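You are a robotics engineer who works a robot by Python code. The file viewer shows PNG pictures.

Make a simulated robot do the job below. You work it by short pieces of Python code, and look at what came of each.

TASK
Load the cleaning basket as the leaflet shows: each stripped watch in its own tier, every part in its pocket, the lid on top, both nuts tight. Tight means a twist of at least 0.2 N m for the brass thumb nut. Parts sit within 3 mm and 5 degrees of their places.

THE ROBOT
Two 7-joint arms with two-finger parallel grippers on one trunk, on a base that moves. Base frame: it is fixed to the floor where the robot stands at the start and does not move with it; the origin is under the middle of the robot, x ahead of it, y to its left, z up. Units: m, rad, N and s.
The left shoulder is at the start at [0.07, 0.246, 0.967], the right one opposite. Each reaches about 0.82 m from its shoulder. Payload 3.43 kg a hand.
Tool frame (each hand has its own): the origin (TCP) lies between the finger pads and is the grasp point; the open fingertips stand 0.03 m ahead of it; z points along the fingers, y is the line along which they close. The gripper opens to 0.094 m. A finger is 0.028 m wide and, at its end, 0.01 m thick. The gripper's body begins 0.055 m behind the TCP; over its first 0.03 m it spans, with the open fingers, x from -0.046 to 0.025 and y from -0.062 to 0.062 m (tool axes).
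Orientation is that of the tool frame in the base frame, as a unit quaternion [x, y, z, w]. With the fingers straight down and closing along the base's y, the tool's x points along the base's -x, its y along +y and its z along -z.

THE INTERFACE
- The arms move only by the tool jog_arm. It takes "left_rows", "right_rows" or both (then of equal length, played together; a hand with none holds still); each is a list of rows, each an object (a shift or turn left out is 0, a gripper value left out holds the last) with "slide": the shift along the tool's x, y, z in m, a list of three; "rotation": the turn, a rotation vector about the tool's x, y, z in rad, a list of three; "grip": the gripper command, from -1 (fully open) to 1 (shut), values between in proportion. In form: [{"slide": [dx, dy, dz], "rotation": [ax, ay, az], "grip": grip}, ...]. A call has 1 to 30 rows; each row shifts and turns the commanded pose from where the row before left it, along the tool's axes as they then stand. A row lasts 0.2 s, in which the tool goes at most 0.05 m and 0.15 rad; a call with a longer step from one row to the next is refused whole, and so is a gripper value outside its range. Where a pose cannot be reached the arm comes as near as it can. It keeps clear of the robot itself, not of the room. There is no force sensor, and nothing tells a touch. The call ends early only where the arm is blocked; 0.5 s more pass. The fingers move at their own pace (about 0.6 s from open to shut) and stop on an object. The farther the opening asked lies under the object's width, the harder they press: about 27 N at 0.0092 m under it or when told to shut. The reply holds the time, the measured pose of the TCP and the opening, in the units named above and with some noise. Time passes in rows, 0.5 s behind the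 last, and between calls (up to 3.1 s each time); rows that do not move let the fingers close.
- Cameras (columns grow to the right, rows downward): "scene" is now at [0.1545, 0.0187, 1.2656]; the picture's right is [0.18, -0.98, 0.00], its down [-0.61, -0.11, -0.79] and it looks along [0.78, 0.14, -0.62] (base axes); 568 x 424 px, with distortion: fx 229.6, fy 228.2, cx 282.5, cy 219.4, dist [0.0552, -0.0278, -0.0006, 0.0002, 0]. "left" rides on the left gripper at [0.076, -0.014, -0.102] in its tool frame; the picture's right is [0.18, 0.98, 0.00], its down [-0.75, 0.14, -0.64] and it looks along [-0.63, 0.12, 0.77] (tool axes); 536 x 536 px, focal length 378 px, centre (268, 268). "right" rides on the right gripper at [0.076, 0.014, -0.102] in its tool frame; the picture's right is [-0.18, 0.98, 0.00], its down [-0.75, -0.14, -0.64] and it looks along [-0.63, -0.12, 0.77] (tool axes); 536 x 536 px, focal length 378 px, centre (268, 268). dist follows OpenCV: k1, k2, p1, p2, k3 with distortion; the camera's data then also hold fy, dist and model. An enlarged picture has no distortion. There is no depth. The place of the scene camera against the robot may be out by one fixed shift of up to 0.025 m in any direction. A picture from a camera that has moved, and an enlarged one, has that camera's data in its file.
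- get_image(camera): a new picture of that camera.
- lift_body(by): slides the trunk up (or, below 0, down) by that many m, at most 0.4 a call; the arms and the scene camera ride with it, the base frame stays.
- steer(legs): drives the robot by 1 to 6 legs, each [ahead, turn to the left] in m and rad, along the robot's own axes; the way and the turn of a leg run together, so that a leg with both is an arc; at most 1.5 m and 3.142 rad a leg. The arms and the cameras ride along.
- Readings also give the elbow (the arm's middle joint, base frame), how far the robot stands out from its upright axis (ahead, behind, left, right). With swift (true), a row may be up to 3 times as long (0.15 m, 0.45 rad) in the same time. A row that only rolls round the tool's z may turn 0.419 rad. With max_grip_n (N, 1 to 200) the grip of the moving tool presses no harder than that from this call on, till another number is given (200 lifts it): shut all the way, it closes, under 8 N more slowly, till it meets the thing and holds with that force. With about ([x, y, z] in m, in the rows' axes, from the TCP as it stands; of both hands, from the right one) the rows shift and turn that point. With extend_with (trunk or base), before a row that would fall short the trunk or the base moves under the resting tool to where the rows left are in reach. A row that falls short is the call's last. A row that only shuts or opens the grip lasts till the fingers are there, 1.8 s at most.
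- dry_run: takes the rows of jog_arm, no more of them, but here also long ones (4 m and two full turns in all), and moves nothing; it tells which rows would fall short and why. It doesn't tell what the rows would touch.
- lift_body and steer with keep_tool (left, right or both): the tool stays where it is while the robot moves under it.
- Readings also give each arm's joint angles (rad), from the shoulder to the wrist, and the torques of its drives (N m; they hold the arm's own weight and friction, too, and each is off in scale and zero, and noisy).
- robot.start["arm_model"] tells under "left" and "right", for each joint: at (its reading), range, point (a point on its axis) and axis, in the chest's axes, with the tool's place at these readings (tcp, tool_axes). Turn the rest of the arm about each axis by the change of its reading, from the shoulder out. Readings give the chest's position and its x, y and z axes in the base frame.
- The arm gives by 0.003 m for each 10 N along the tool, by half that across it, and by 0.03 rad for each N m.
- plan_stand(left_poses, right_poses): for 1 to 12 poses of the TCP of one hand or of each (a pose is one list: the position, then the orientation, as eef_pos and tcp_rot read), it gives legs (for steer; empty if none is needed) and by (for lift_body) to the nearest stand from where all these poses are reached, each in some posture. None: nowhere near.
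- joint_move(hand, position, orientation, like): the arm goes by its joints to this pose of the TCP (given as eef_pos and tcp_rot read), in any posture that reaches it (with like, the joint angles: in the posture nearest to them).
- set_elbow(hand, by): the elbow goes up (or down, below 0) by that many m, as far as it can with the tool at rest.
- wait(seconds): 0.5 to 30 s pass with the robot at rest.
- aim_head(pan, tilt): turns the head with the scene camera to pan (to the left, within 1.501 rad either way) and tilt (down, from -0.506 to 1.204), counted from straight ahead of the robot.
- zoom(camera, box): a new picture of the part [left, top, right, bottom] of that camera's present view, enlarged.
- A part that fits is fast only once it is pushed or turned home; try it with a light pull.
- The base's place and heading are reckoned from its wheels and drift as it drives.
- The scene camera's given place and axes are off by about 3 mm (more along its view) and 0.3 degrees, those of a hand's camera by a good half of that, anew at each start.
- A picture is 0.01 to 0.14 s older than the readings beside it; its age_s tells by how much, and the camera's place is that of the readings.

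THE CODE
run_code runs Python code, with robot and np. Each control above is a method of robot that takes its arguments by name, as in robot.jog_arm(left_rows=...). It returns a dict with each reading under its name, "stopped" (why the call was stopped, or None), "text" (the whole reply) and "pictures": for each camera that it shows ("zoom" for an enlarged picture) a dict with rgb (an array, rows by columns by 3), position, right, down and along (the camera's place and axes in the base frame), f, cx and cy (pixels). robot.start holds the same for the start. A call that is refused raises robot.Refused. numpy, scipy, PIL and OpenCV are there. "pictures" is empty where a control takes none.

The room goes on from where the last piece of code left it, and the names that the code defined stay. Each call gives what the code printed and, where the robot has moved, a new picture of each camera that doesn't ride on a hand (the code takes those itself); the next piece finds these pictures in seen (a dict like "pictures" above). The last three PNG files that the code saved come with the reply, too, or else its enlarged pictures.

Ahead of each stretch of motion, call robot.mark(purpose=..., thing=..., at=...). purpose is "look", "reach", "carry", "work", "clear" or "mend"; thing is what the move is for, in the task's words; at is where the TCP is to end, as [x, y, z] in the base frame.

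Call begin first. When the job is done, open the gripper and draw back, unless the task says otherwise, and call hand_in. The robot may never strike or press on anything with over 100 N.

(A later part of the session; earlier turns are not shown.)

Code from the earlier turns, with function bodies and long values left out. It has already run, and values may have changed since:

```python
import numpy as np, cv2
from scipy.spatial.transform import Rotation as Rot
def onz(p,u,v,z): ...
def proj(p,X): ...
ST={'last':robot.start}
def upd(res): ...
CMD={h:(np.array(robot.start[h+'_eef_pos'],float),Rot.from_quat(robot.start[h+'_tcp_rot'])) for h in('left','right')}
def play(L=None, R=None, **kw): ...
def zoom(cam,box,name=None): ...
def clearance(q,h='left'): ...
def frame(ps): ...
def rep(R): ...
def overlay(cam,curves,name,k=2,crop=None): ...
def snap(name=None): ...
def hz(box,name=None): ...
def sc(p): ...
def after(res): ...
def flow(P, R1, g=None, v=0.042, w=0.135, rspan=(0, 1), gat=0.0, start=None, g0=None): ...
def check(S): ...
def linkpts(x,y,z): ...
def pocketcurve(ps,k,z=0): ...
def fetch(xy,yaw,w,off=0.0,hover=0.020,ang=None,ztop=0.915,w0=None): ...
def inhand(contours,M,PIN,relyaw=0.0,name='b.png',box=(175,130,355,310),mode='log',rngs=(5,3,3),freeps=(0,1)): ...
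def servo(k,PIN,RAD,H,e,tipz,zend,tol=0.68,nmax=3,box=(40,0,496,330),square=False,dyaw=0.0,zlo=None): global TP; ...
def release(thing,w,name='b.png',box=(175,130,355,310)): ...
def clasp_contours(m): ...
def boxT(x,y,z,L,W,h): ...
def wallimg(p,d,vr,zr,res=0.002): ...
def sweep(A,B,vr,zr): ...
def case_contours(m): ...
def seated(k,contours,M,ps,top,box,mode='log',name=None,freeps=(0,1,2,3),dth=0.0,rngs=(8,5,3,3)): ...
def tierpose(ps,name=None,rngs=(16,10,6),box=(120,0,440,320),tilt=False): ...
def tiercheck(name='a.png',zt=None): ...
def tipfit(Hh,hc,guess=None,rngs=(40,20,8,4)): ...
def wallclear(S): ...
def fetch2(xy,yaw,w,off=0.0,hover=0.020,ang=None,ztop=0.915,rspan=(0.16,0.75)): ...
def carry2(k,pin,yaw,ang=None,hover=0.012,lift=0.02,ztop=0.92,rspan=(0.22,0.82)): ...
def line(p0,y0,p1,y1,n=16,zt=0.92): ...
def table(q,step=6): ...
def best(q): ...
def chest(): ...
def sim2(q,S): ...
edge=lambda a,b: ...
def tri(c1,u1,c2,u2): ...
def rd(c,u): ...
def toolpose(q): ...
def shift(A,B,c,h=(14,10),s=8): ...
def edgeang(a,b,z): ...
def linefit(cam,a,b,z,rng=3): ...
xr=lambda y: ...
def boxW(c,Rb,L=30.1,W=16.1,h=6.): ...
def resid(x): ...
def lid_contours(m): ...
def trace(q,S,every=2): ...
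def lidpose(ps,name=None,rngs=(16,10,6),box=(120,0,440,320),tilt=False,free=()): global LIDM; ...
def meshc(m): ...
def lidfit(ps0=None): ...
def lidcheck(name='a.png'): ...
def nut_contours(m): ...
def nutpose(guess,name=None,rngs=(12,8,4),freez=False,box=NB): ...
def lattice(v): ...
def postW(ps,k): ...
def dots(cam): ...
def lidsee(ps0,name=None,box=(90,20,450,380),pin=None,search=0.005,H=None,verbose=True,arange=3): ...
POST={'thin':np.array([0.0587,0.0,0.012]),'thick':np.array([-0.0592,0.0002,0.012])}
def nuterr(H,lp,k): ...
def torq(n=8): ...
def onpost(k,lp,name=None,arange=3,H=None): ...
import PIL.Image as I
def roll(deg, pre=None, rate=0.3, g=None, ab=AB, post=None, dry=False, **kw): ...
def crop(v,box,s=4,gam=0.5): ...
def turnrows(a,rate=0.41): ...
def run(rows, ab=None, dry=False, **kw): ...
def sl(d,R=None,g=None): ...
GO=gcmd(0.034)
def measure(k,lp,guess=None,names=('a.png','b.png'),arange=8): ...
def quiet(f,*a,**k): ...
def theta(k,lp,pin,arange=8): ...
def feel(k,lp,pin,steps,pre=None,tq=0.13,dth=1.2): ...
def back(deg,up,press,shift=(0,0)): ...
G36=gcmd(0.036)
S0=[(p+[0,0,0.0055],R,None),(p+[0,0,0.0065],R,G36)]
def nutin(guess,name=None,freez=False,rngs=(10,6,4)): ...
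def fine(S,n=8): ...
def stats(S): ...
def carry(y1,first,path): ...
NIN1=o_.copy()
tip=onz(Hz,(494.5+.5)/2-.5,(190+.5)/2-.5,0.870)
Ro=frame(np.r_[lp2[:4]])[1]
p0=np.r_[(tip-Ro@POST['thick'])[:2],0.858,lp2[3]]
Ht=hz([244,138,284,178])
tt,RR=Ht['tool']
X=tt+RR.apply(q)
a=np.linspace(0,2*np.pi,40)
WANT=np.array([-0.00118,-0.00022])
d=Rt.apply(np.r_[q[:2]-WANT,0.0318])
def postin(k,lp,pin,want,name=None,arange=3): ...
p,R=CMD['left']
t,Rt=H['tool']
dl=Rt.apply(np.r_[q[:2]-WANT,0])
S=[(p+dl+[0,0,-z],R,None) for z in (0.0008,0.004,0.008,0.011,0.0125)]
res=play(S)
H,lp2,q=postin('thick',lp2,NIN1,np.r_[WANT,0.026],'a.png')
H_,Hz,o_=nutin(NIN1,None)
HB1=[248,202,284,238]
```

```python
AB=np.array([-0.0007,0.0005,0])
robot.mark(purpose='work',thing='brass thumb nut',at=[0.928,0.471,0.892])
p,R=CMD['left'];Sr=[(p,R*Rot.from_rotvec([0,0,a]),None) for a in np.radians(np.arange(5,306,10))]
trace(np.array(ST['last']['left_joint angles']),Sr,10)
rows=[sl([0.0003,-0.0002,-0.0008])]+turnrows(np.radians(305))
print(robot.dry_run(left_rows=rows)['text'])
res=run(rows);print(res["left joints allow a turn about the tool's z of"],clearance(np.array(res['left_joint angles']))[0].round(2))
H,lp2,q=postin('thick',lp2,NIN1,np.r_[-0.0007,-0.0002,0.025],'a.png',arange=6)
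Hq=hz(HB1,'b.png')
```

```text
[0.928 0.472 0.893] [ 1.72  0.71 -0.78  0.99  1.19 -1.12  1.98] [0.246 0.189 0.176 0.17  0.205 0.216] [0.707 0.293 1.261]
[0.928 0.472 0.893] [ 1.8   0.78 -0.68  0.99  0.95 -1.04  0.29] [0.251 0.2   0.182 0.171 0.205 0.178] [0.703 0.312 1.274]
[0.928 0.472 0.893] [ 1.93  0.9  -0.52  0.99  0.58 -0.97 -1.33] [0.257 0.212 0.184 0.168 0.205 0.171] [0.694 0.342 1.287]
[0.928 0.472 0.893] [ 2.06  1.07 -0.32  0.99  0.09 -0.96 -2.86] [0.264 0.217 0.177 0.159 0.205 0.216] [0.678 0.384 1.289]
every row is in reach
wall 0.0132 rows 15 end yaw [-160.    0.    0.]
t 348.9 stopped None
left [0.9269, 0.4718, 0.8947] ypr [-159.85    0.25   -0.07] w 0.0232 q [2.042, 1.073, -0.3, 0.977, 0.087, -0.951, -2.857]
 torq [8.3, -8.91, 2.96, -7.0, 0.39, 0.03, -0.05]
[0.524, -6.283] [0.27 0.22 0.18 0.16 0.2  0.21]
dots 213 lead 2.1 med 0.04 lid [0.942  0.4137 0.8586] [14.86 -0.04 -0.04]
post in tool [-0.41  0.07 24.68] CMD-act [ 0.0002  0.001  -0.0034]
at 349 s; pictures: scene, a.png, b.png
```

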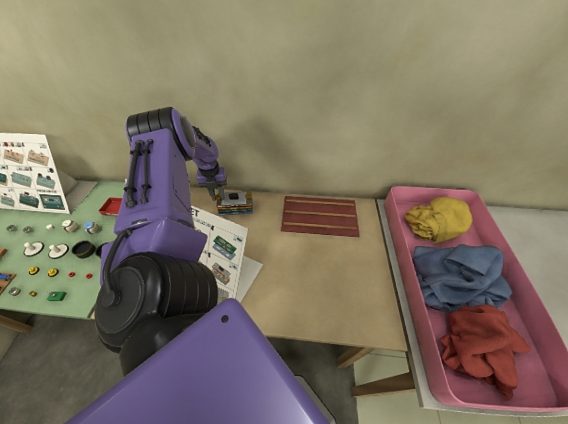

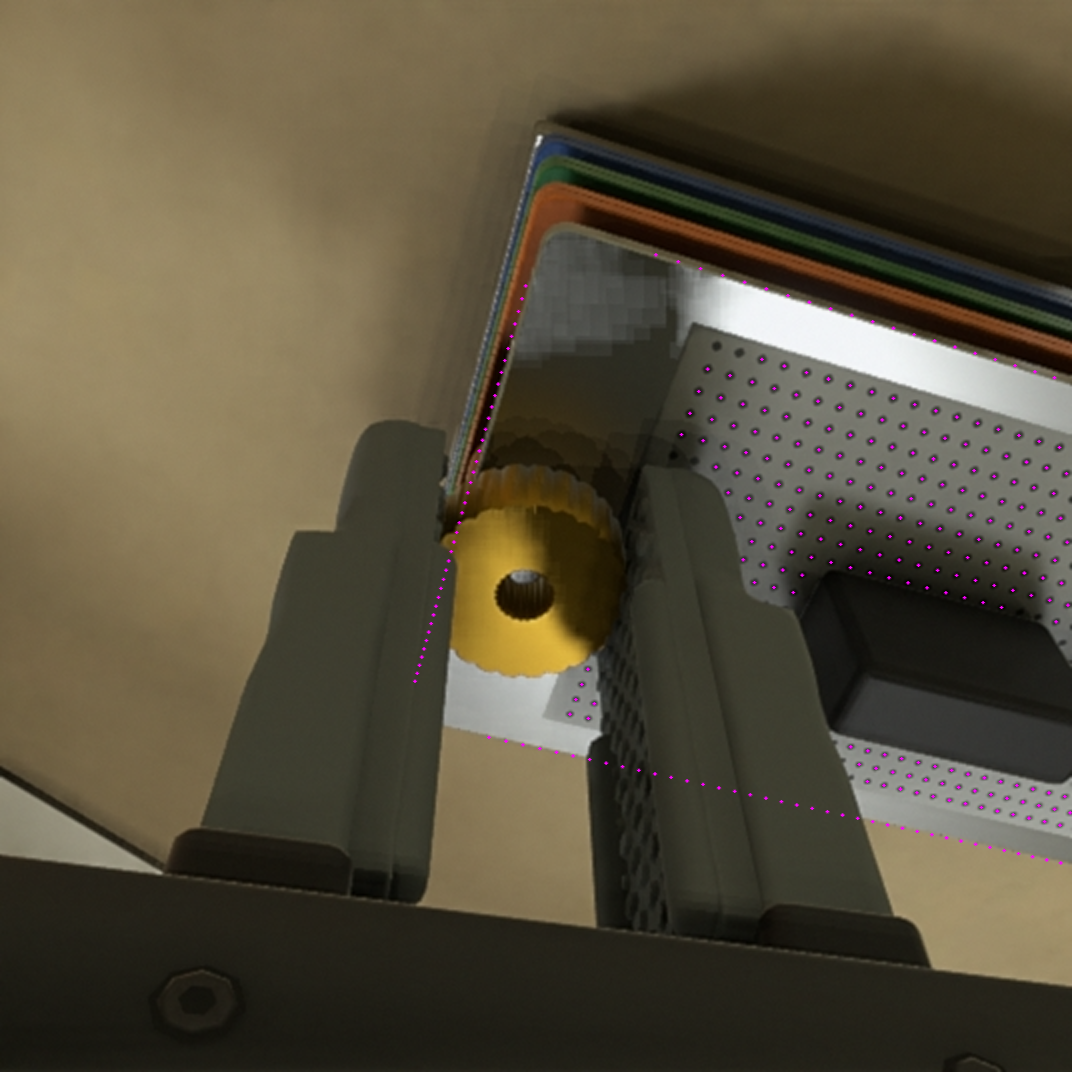

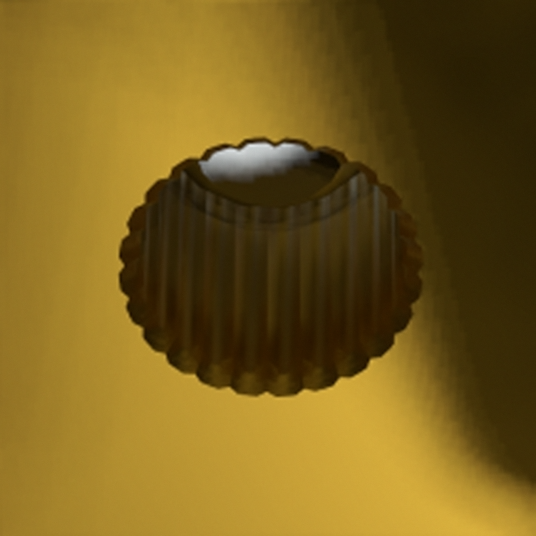

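```python
ZF=CMD['left'][0][2]+0.0133-0.03687   # commanded height at which the model tip would be at tool z=0
print(ZF)
def cycle(qz,press,lp,deg=305,fwd=True):
    rows=[sl([0,0,ZF+qz-CMD['left'][0][2]],g=GO),{'grip':float(GO)}]+turnrows(np.radians(-deg))
    res=quiet(run,rows);assert res is not None and not res['stopped']
    H,Hz,o=quiet(nutin,np.array([-0.0018,0.0002,0.0213]),None,False,(14,8,4))
    H,lp,q=quiet(postin,'thick',lp,o,np.r_[o[0]+0.0015,o[1]-0.0003,qz],None,4)
    print('open: nut',(o*1000).round(2),'post',(q*1000).round(2),'theta %.2f'%np.degrees(lp[3]))
    return H,lp,o,q
H,lp2,o_,q=cycle(0.0254,0.001,lp2)
H_,Hz,o_=nutin(o_,'a.png')
```

```text
0.8683478705046995
open: nut [-4.1  -0.46 21.3 ] post [-2.55 -0.92 25.44] theta 14.87
fit pos [0.9256 0.471  0.8748] ang [0.] n 70 med 0.52 inl 0.79 {}
nut in tool [-4.1  -0.46 21.3 ]
at 353 s; pictures: scene, a.png
```

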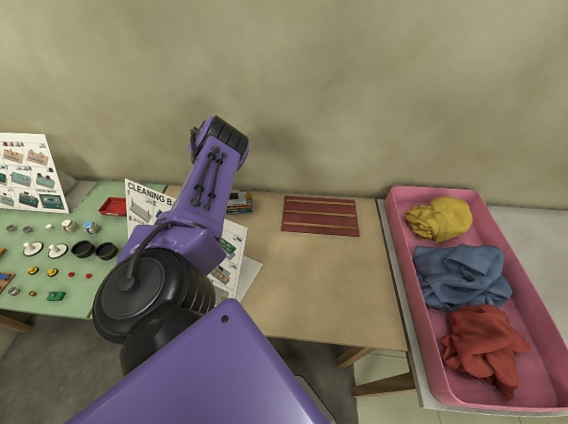

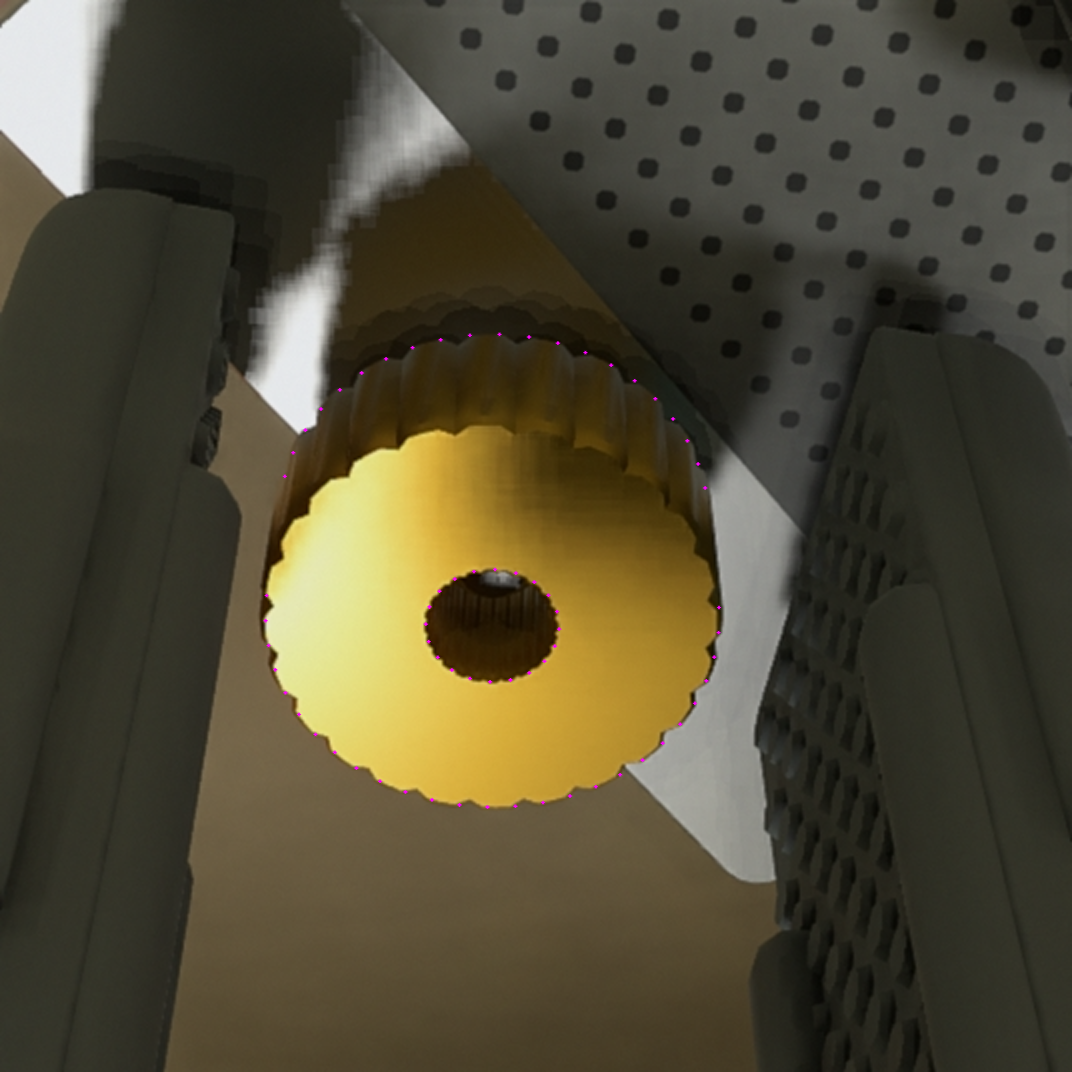

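```python
def stroke(o,press,lp,qz,gain=0.85,deg=305):
    R=CMD['left'][1];e=np.r_[(o[:2]-[-0.0018,0.00025])*gain,0];d=R.apply(e);d[2]=0
    rows=[sl(d if np.linalg.norm(d)>0.0004 else np.zeros(3)),{'grip':1.0},sl([0,0,-press])]+turnrows(np.radians(deg))
    res=quiet(run,rows);assert res is not None
    H,lp,q=quiet(postin,'thick',lp,np.r_[-0.0018,0.0002,0.021],np.r_[-0.0005,-0.0001,qz],None,8)
    print('t',res['time'],res['stopped'],'T7',res['left_joint torques'][6],'w',res['left_width'],'post',(q*1000).round(2),'lid',lp[:2],'theta %.2f'%np.degrees(lp[3]))
    return H,lp,q
H,lp2,q=stroke(o_,0.002,lp2,0.0245)
Hq=hz(HB1,'b.png')
H,lp2,o_,q=cycle(0.0247,0.001,lp2)
H_,Hz,o_=nutin(o_,'a.png')
```

```text
t 356.8 None T7 -0.04 w 0.0236 post [-0.66  0.11 23.92] lid [0.9422 0.4134] theta 14.98
open: nut [-2.08  1.   21.29] post [-0.79  0.56 24.91] theta 15.15
fit pos [0.9265 0.4709 0.8738] ang [0.] n 70 med 0.55 inl 0.67 {}
nut in tool [-2.08  1.   21.29]
at 361 s; pictures: scene, b.png, a.png
```

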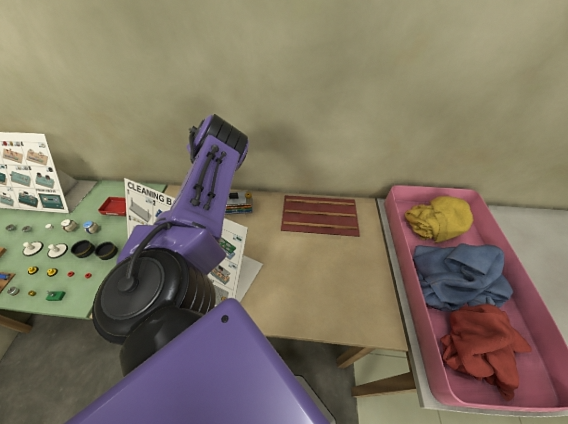

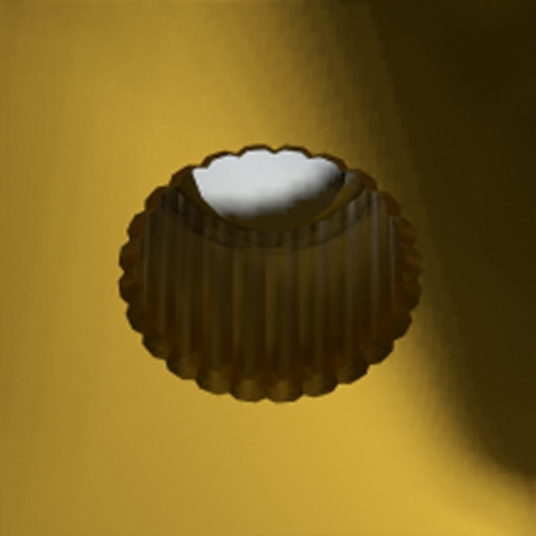

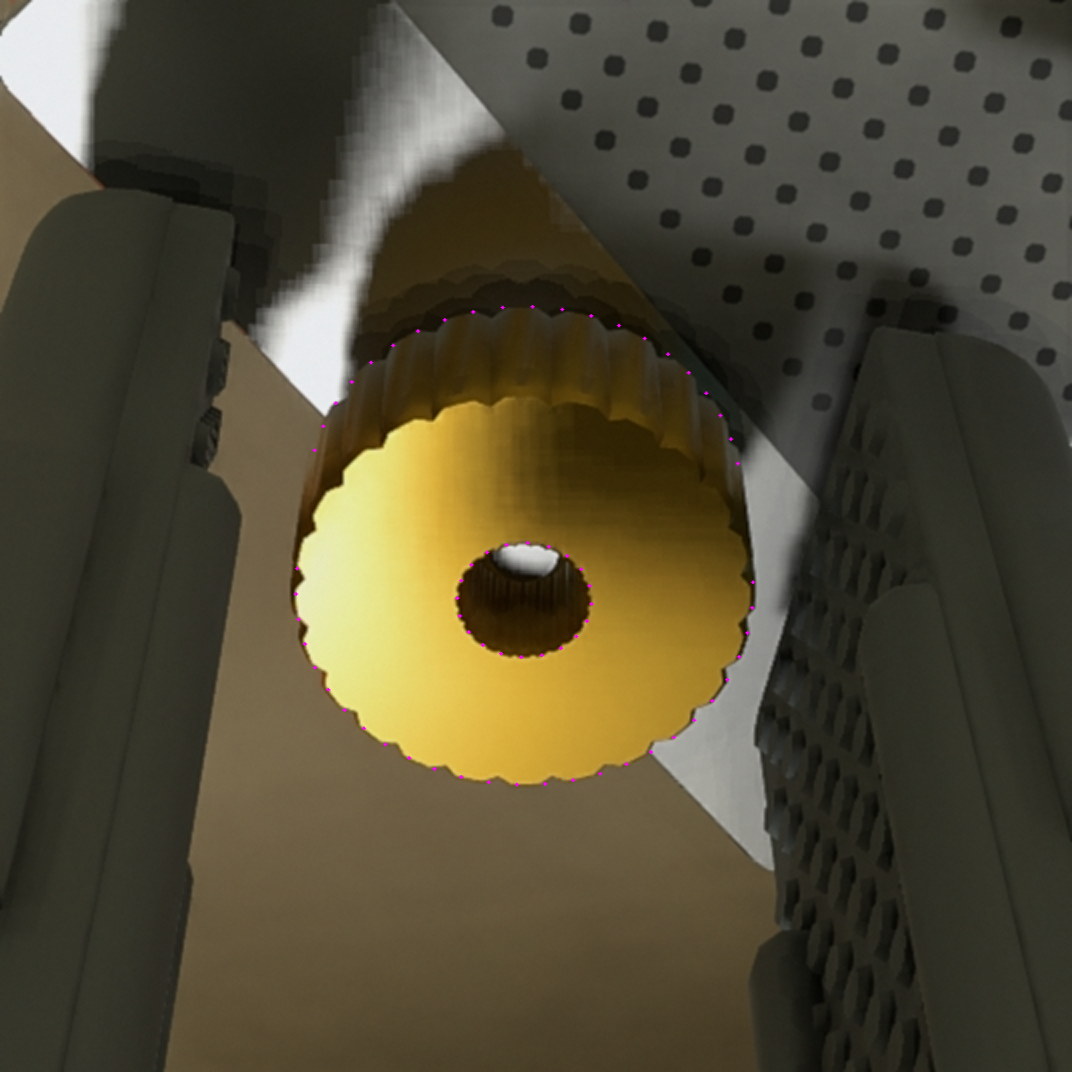

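```python
H,lp2,q=stroke(o_,0.002,lp2,0.0238,gain=0.6)
assert abs(np.degrees(lp2[3])-15)<1.5
H,lp2,o_,q=cycle(0.0240,0.001,lp2)
assert np.linalg.norm(o_[:2]-[-0.0018,0.00025])<0.0022
H,lp2,q=stroke(o_,0.002,lp2,0.0231,gain=0.6)
Hq=hz(HB1,'b.png')
assert abs(np.degrees(lp2[3])-15)<1.5
H,lp2,o_,q=cycle(0.0236,0.001,lp2)
H_,Hz,o_=nutin(o_,'a.png')
```

```text
t 364.8 None T7 -0.03 w 0.0234 post [ 0.1   0.11 23.57] lid [0.9412 0.4145] theta 14.71
open: nut [-1.93  1.06 21.3 ] post [-0.71  0.65 24.15] theta 14.91
t 372.8 None T7 -0.05 w 0.0235 post [-0.95  0.08 22.97] lid [0.9423 0.4133] theta 14.87
open: nut [-1.23 -0.43 21.3 ] post [-0.43 -0.8  23.91] theta 15.02
fit pos [0.9266 0.4709 0.8731] ang [0.] n 66 med 0.90 inl 0.56 {}
nut in tool [-1.22 -0.43 21.3 ]
at 377 s; pictures: scene, b.png, a.png
```

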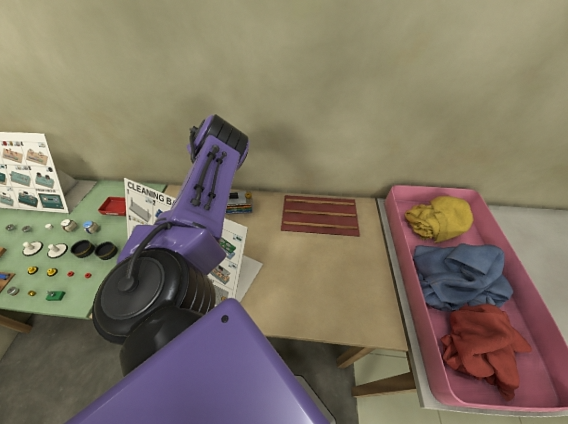

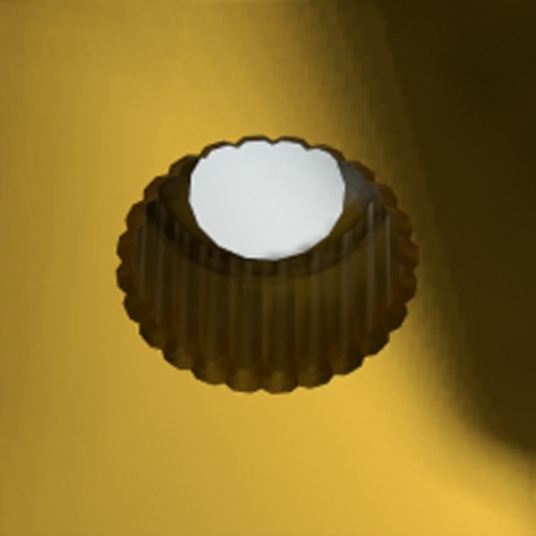

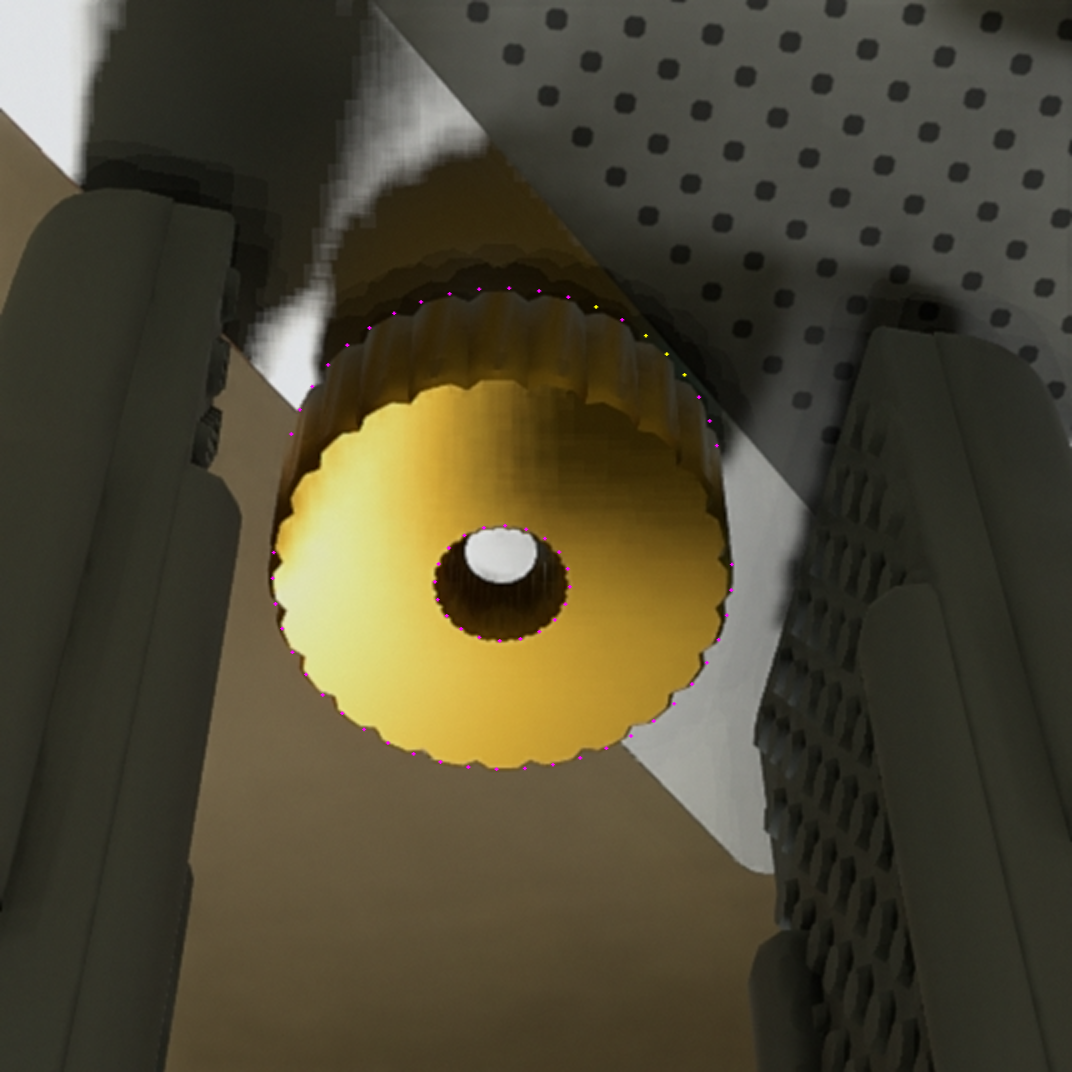

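```python
def theta(k,lp,pin,arange=8):
    H=snap();t,R=H['tool'];Ro=frame(np.r_[lp[:4]])[1];p0=np.r_[(t+R.apply([-0.0005,0,0.023])-Ro@POST[k])[:2],lp[2:4]]
    H,lp=quiet(lidsee,p0,None,pin=pin,H=H,arange=arange);t,R=H['tool']
    return H,lp,R.inv().apply(postW(lp,k)-t)*1000
R=CMD['left'][1];d=R.apply([0,-0.0004,0]);d[2]=0
pre=[sl(d),{'grip':1.0},sl([0,0,-0.006])]
lp2,st=feel('thick',lp2,np.array([-0.0012,0.0002,0.021]),[140,23,23,23,23,23,23],pre=pre,tq=0.10)
print(st);Hq=hz(HB1,'b.png')
```

```text
t 379.3 yaw 4.84 cmd 5.0 T7 -0.02 theta 14.86 post [-1.58 -0.19 22.39] w 0.023 None
t 380.1 yaw -18.09 cmd -18.0 T7 -0.02 theta 15.00 post [-1.57 -0.   22.24] w 0.023 None
t 380.9 yaw -41.0 cmd -41.0 T7 -0.08 theta 14.96 post [-1.51  0.15 22.16] w 0.023 None
t 381.7 yaw -63.28 cmd -64.0 T7 -0.23 theta 15.08 post [-1.27  0.26 21.88] w 0.023 None
seat
at 382 s; pictures: scene, b.png
```

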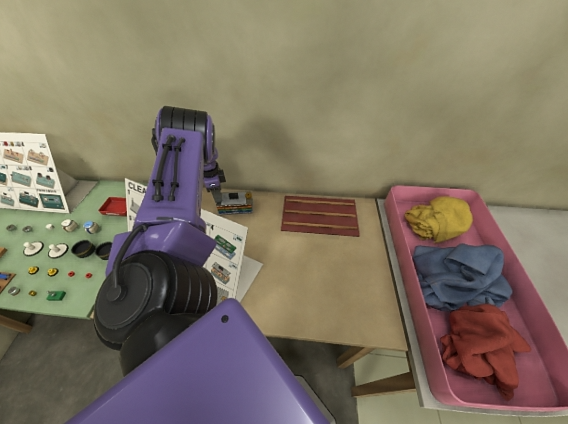

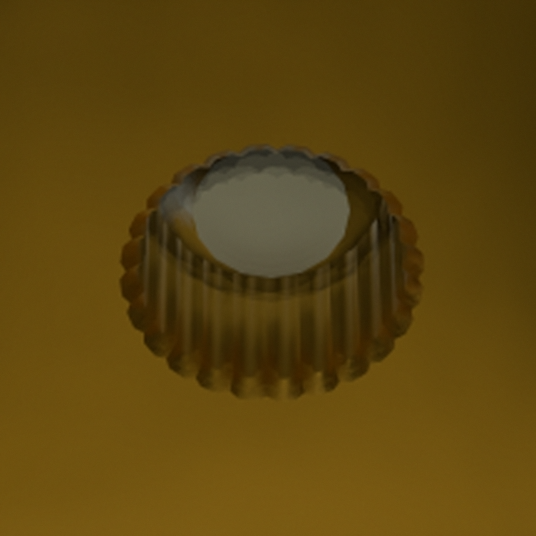

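```python
lp2,st=feel('thick',lp2,np.array([-0.0012,0.0002,0.021]),[16],pre=[sl([0,0,-0.001])],tq=0.35)
print(st);Hq9=hz([215,140,335,260],'a.png');print(CMD['left'][0],ZF)
```

```text
t 382.7 yaw -79.41 cmd -80.0 T7 -0.25 theta 15.06 post [-0.74  0.3  21.26] w 0.0239 None
free
[0.9246 0.4733 0.8849] 0.8683478705046995
at 383 s; pictures: scene, a.png
```

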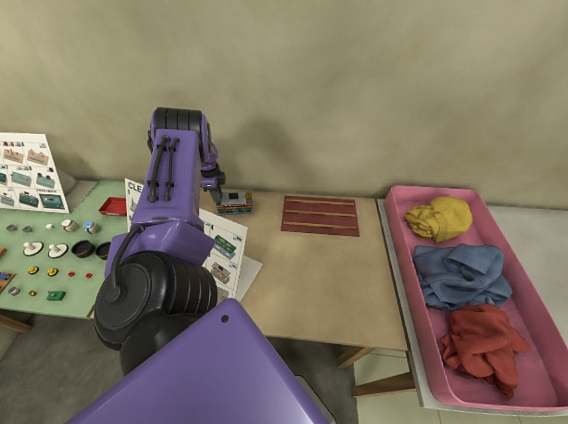

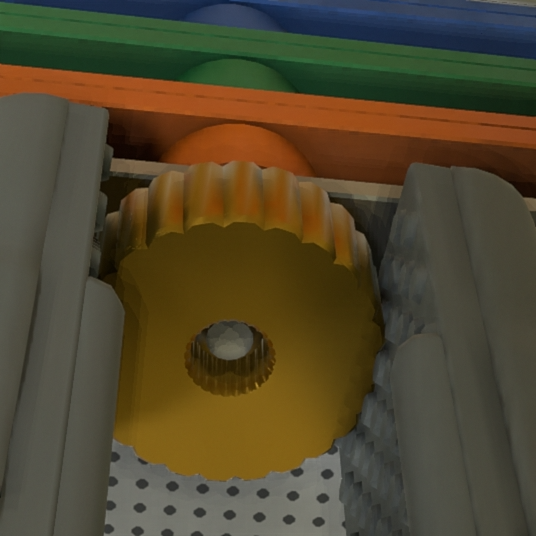

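```python
lp2,st=feel('thick',lp2,np.array([-0.0012,0.0002,0.021]),[7,7],pre=[sl([0,0,0.0017])],tq=0.30)
print(st,ST['last']['left_joint torques']);Hq9=hz([215,140,335,260],'a.png')
```

```text
t 383.6 yaw -86.68 cmd -87.0 T7 -0.22 theta 14.98 post [ 0.04  0.39 20.92] w 0.0246 None
t 384.3 yaw -93.55 cmd -94.0 T7 -0.19 theta 15.04 post [ 0.71  0.33 20.33] w 0.0253 None
free [7.57, -5.8, -0.73, -8.56, -0.25, 0.12, -0.19]
at 384 s; pictures: scene, a.png
```

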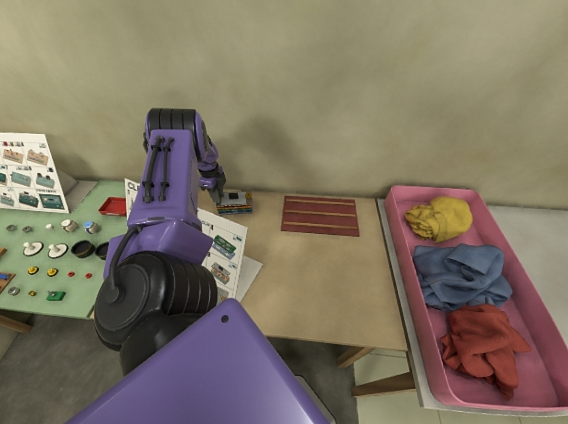

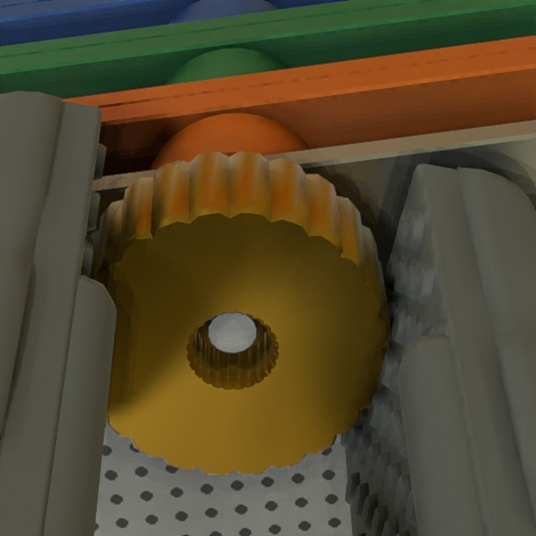

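```python
robot.mark(purpose='mend',thing='brass thumb nut',at=[0.926,0.471,0.892])
R=CMD['left'][1]
rows=[sl([0,0,ZF+0.0229-CMD['left'][0][2]]),{'grip':float(GO)},{'grip':float(GO)}]+turnrows(np.radians(-30),0.3)
res=run(rows,max_grip_n=200);print([l for l in res['text'].split('\n') if 'grip' in l.lower()])
H,Hz,o_=nutin(np.array([-0.0012,0.0002,0.0213]),'a.png',False,(16,8,4))
H,lp2,q=postin('thick',lp2,o_,np.r_[o_[0]+0.001,o_[1]-0.0002,0.0229],None,4)
```

```text
wall 0.0412 rows 6 end yaw [-64.   0.   0.]
t 386.0 stopped None
left [0.9258, 0.4706, 0.8918] ypr [-64.27   0.11   0.61] w 0.0339 q [1.943, 0.909, -0.515, 1.005, 0.541, -0.941, -1.407]
 torq [8.21, -6.95, -2.01, -8.61, 0.07, 0.07, 0.04]
[]
fit pos [0.9257 0.4691 0.872 ] ang [0.] n 70 med 0.77 inl 0.61 {}
nut in tool [-1.19  0.92 21.31]
dots 173 lead 2.5 med 0.04 lid [0.9405 0.4126 0.8587] [14.97  0.05  0.02]
post in tool [-0.4   0.98 22.6 ] CMD-act [ 0.0003  0.0035 -0.0021]
at 386 s; pictures: scene, a.png
```

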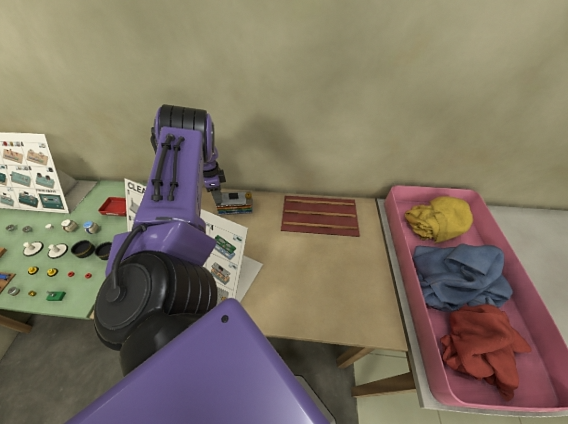

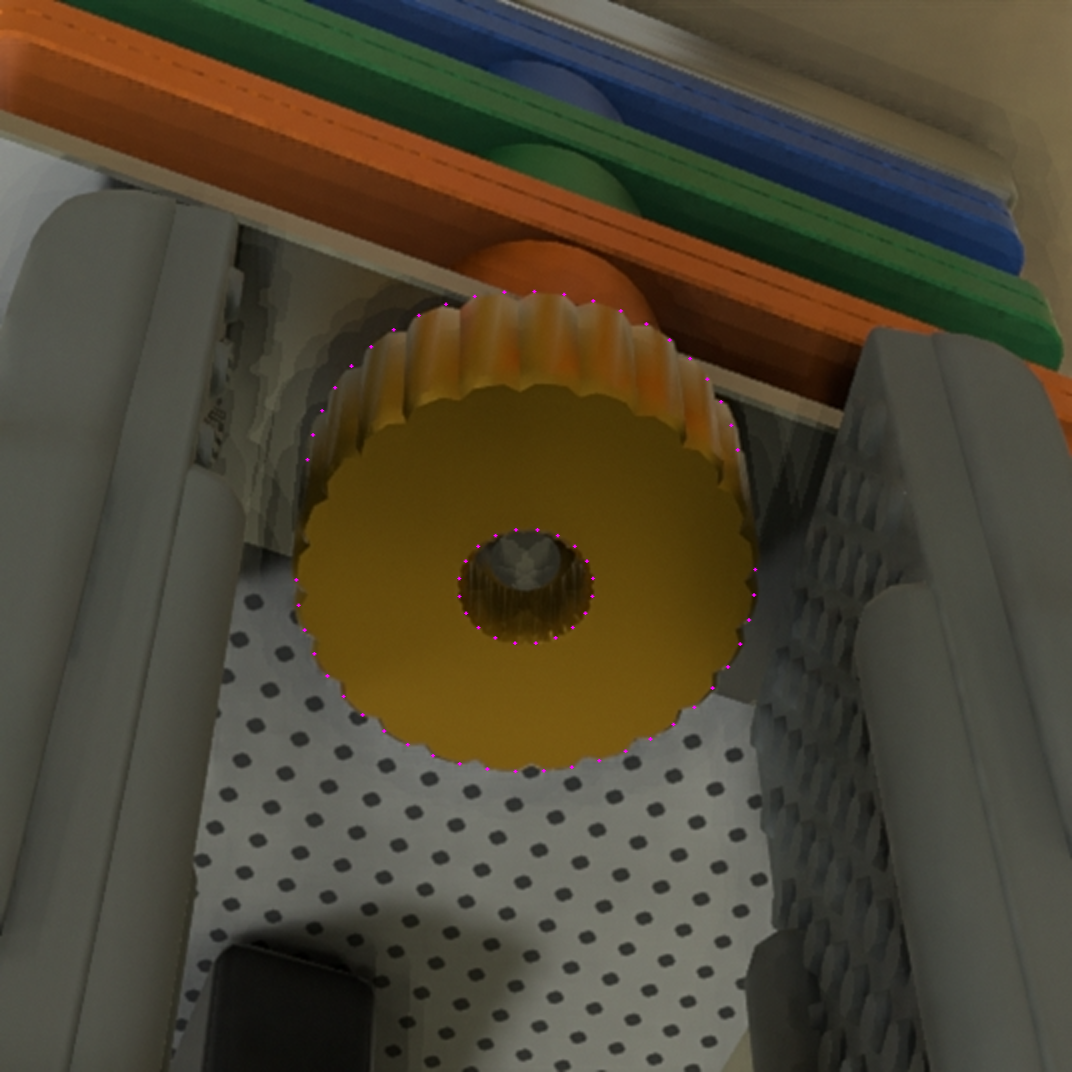

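```python
AB=np.array([-0.0003,0.0002,0])
R=CMD['left'][1];d=R.apply([0,0.0007,0]);d[2]=0
robot.mark(purpose='work',thing='brass thumb nut',at=[0.926,0.471,0.891])
res=run([sl(d),{'grip':1.0},sl([0,0,-0.0035])],max_grip_n=200)
Hk0=hz([235,165,305,195],'b.png')
lp2,st=feel('thick',lp2,np.array([-0.0012,0.0002,0.021]),[6,6],tq=0.30)
print(st,ST['last']['left_joint torques']);Hk1=hz([235,165,305,195],'a.png')
```

```text
wall 0.0406 rows 3 end yaw [-64.   0.   0.]
t 387.1 stopped None
left [0.9259, 0.4707, 0.892] ypr [-64.27   0.11   0.61] w 0.0243 q [1.929, 0.911, -0.504, 0.993, 0.543, -0.948, -1.401]
 torq [7.39, -5.56, -0.28, -7.2, 0.27, 0.01, 0.07]
t 387.9 yaw -70.43 cmd -70.0 T7 0.04 theta 15.25 post [ 0.5   0.3  22.33] w 0.0237 None
t 388.6 yaw -75.33 cmd -76.0 T7 -0.26 theta 15.21 post [-1.61  0.32 22.06] w 0.0234 None
free [8.48, -6.15, -0.88, -10.04, -0.17, 0.44, -0.26]
at 389 s; pictures: scene, b.png, a.png
```

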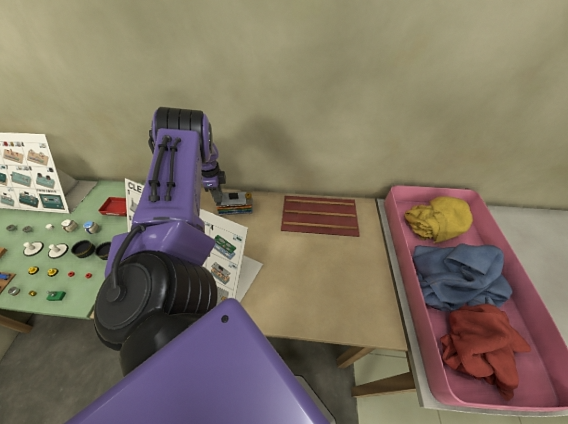

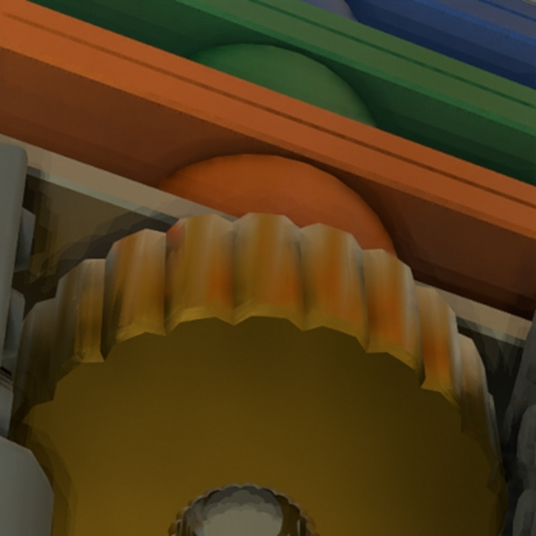

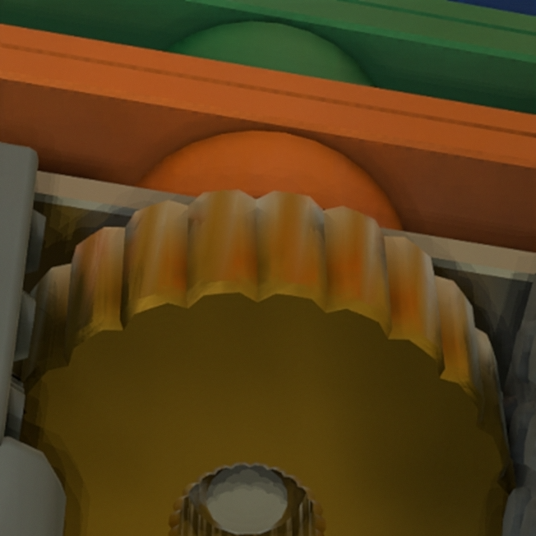

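```python
def theta(k,lp,pin,arange=8):
    H,Hz,o=quiet(nutin,np.array(ST.get('on',[0.0005,0.0002,0.0205])),None,False,(16,8,4));ST['on']=o
    H,lp,q=quiet(postin,k,lp,o,np.r_[o[0]+0.001,o[1]-0.0002,0.022],None,arange);print('   nut',(o*1000).round(2))
    return H,lp,q*1000
print(theta('thick',lp2,None)[2])
lp2,st=feel('thick',lp2,None,[7],pre=[sl([0,0,-0.001])],tq=0.30)
print(st,ST['last']['left_joint torques']);Hk2=hz([235,165,305,195],'a.png')
```

```text
nut [ 0.74  0.04 20.5 ]
[ 1.421   0.2834 22.0124]
   nut [ 0.34  0.14 20.5 ]
t 389.5 yaw -82.4 cmd -83.0 T7 -0.31 theta 15.36 post [ 1.15  0.31 21.86] w 0.0238 None
free [7.81, -5.81, -0.82, -9.5, -0.3, 0.42, -0.31]
at 390 s; pictures: scene, a.png
```

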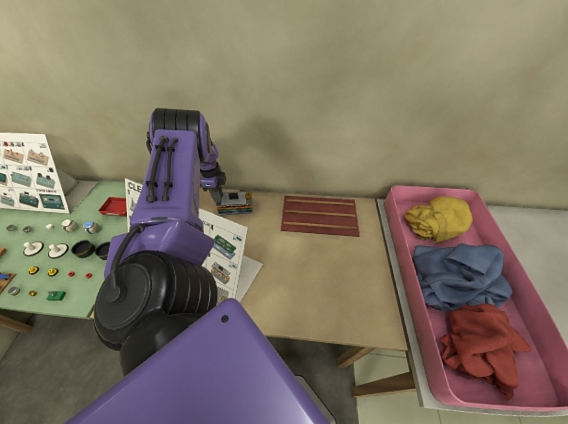

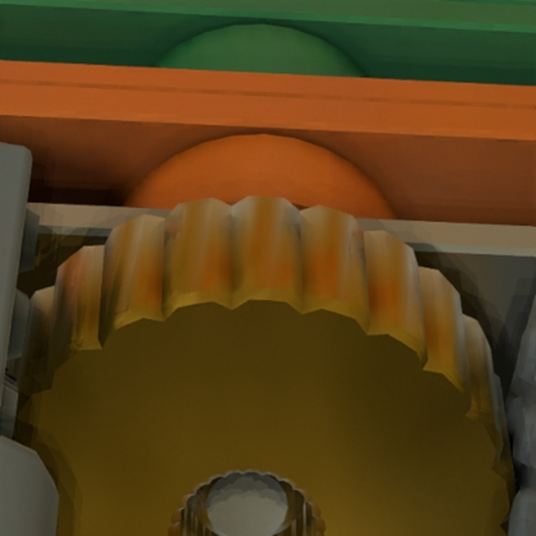

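```python
r=upd(robot.wait(seconds=0.5));print(r['left_joint torques'],r['left_width'])
assert r['left_joint torques'][6]<-0.25
p,R=CMD['left'];zf=ZF+0.0225
S0=[(np.r_[p[:2],zf],R,None),(np.r_[p[:2],zf+0.0005],R,G36)]
S=flow([[p[0],p[1],0.93],[p[0]-0.012,p[1]-0.012,1.02]],R,-1.0,gat=0.3,g0=G36,start=(S0[-1][0],R))
print(wallclear(S));check(S0+S)
robot.mark(purpose='clear',thing='brass thumb nut',at=[float(x) for x in S[-1][0]])
res=play(S0);Hk3=hz([235,165,305,195],'c.png')
res=play(S);after(res)
H=snap();Hf=hz([120,60,440,380],'a.png')
Z=zoom('scene',[205,178,265,224],'b.png')
```

```text
[7.75, -5.96, -0.89, -9.75, -0.14, 0.39, -0.24] 0.0238
Traceback (most recent call last):
  File "code248", line 2, in <module>
    assert r['left_joint torques'][6]<-0.25
           ^^^^^^^^^^^^^^^^^^^^^^^^^^^^^^^^
AssertionError
at 390 s; pictures: scene
```

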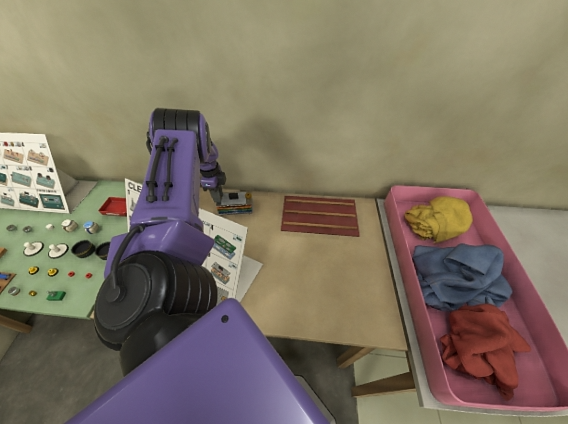

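```python
Hn=hz([248,196,284,232])
def holephase(v,guess):
    g=v['rgb'].astype(float).sum(2);g=np.log(cv2.GaussianBlur(g,(0,0),1.0)+5)
    t,R=v['tool'];from scipy.ndimage import map_coordinates as mc
    c=np.array(guess,float);a=np.radians(np.arange(0,360,1.0));rr=np.linspace(3.3e-3,4.2e-3,61)
    for it in range(3):
        X=c+np.stack([np.cos(a)[:,None]*rr,np.sin(a)[:,None]*rr,0*a[:,None]*rr],-1)
        U=proj(v,t+R.apply(X.reshape(-1,3)));val=mc(g,[U[:,1],U[:,0]],order=1).reshape(len(a),-1)
        r=rr[np.argmax(np.gradient(val,axis=1),1)]
        A=np.c_[np.ones_like(a),np.cos(a),np.sin(a)];w=np.ones_like(a)
        for k in range(5):
            s=np.linalg.lstsq(A*w[:,None],r*w,rcond=None)[0];e=r-A@s;w=1/np.sqrt(1+(e/0.00012)**2)
        c[:2]+=s[1:]
    e=np.clip(e,-0.0002,0.0002);sp=[abs((e*np.exp(-1j*n*a)).mean())*1e3 for n in range(20,29)]
    z=(e*np.exp(-1j*24*a)).mean();return c*1000,s[0]*1000,np.round(sp,3),-np.degrees(np.angle(z))/24,val
for v,gs in ((Hq,[-0.0024,0.0004,0.0205]),(Hn,[0.0003,0.0001,0.0205])):
    r=holephase(v,gs);print(r[:4],rep(v['tool'][1]))
I.fromarray(np.hstack([crop(Hq,(0,0,536,536),1,0.6),crop(Hn,(0,0,536,536),1,0.6)])).save('a.png')
```

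```text
(array([-2.1819,  0.2313, 20.5   ]), np.float64(3.7136042614496616), array([0.007, 0.007, 0.012, 0.012, 0.015, 0.008, 0.006, 0.017, 0.015]), np.float64(-1.5528934827206715)) [-63.28  -0.15   0.73]
(array([ 0.1282,  0.251 , 20.5   ]), np.float64(3.706091699320489), array([0.007, 0.004, 0.005, 0.024, 0.016, 0.013, 0.003, 0.013, 0.004]), np.float64(-5.412607588749353)) [-82.73  -0.25   0.31]
at 390 s; pictures: a.png
```

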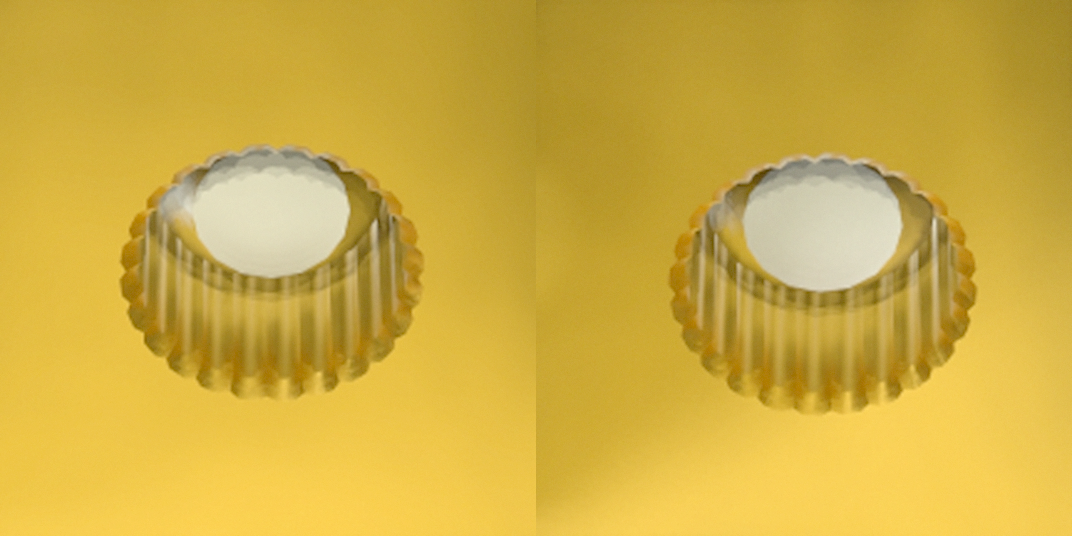

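```python
p,R=CMD['left'];zf=ZF+0.0225
S0=[(np.r_[p[:2],zf],R,None),(np.r_[p[:2],zf+0.0005],R,G36)]
S=flow([[p[0],p[1],0.93],[p[0]-0.012,p[1]-0.012,1.02]],R,-1.0,gat=0.3,g0=G36,start=(S0[-1][0],R))
print(wallclear(S));assert check(S0+S)
robot.mark(purpose='clear',thing='brass thumb nut',at=[float(x) for x in S[-1][0]])
res=play(S0);Hk3=hz([235,165,305,195],'c.png')
res=play(S);after(res)
H=snap();Hf=hz([130,40,410,320],'a.png')
Z=zoom('scene',[205,178,265,224],'b.png')
```

```text
0.0515
sim q [ 2.428  0.748 -0.822  1.259  0.452 -1.068 -1.645] min clear 0.163 elbow [0.661 0.335 1.391] rows 8
every row is in reach
t 392.6 stopped None
left [0.9131, 0.4612, 1.0206] ypr [-83.19  -0.03   0.49] w 0.0938 q [2.435, 0.733, -0.831, 1.278, 0.463, -1.054, -1.66]
 torq [8.2, -13.35, -1.48, -9.23, 0.07, -0.08, 0.04] elbow [0.6604, 0.3338, 1.3934] leaflet clear [0.29 0.29 0.28 0.23 0.19 0.18]
at 393 s; pictures: scene, c.png, a.png, b.png
```

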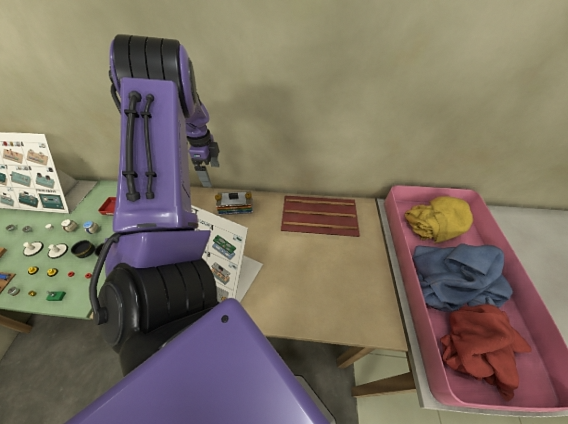

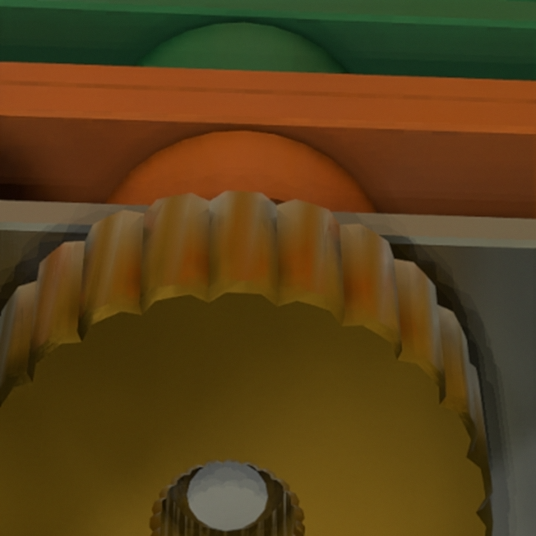

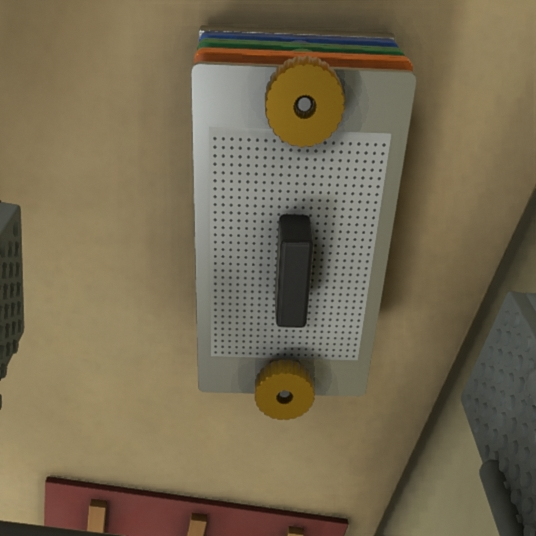

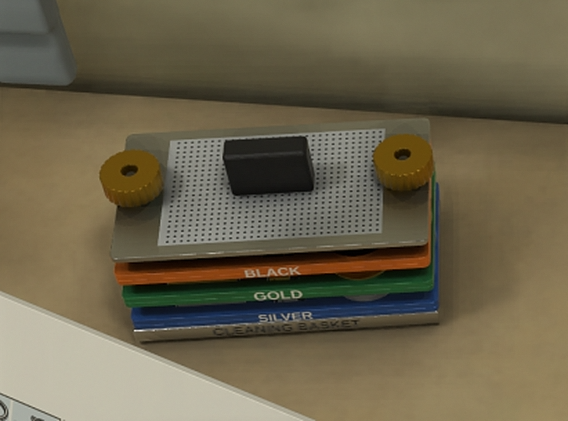

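```python
Z=zoom('scene',[180,175,400,350],'a.png')
H,lpf=lidsee(np.r_[lp2[:2],0.858,lp2[3]],'b.png',pin=None,H=snap(),arange=3)
Zs_=sc(Z);print(proj(Zs_,np.array([[0.660,0.247,1.073],[0.526,0.293,0.801]])))
```

```text
dots 287 lead 0.6 med 0.06 lid [0.9418 0.4133 0.8573] [15.3  -0.   -0.18]
[[183.6065 128.0214]
 [144.0596 334.8585]]
at 393 s; pictures: a.png, b.png
```

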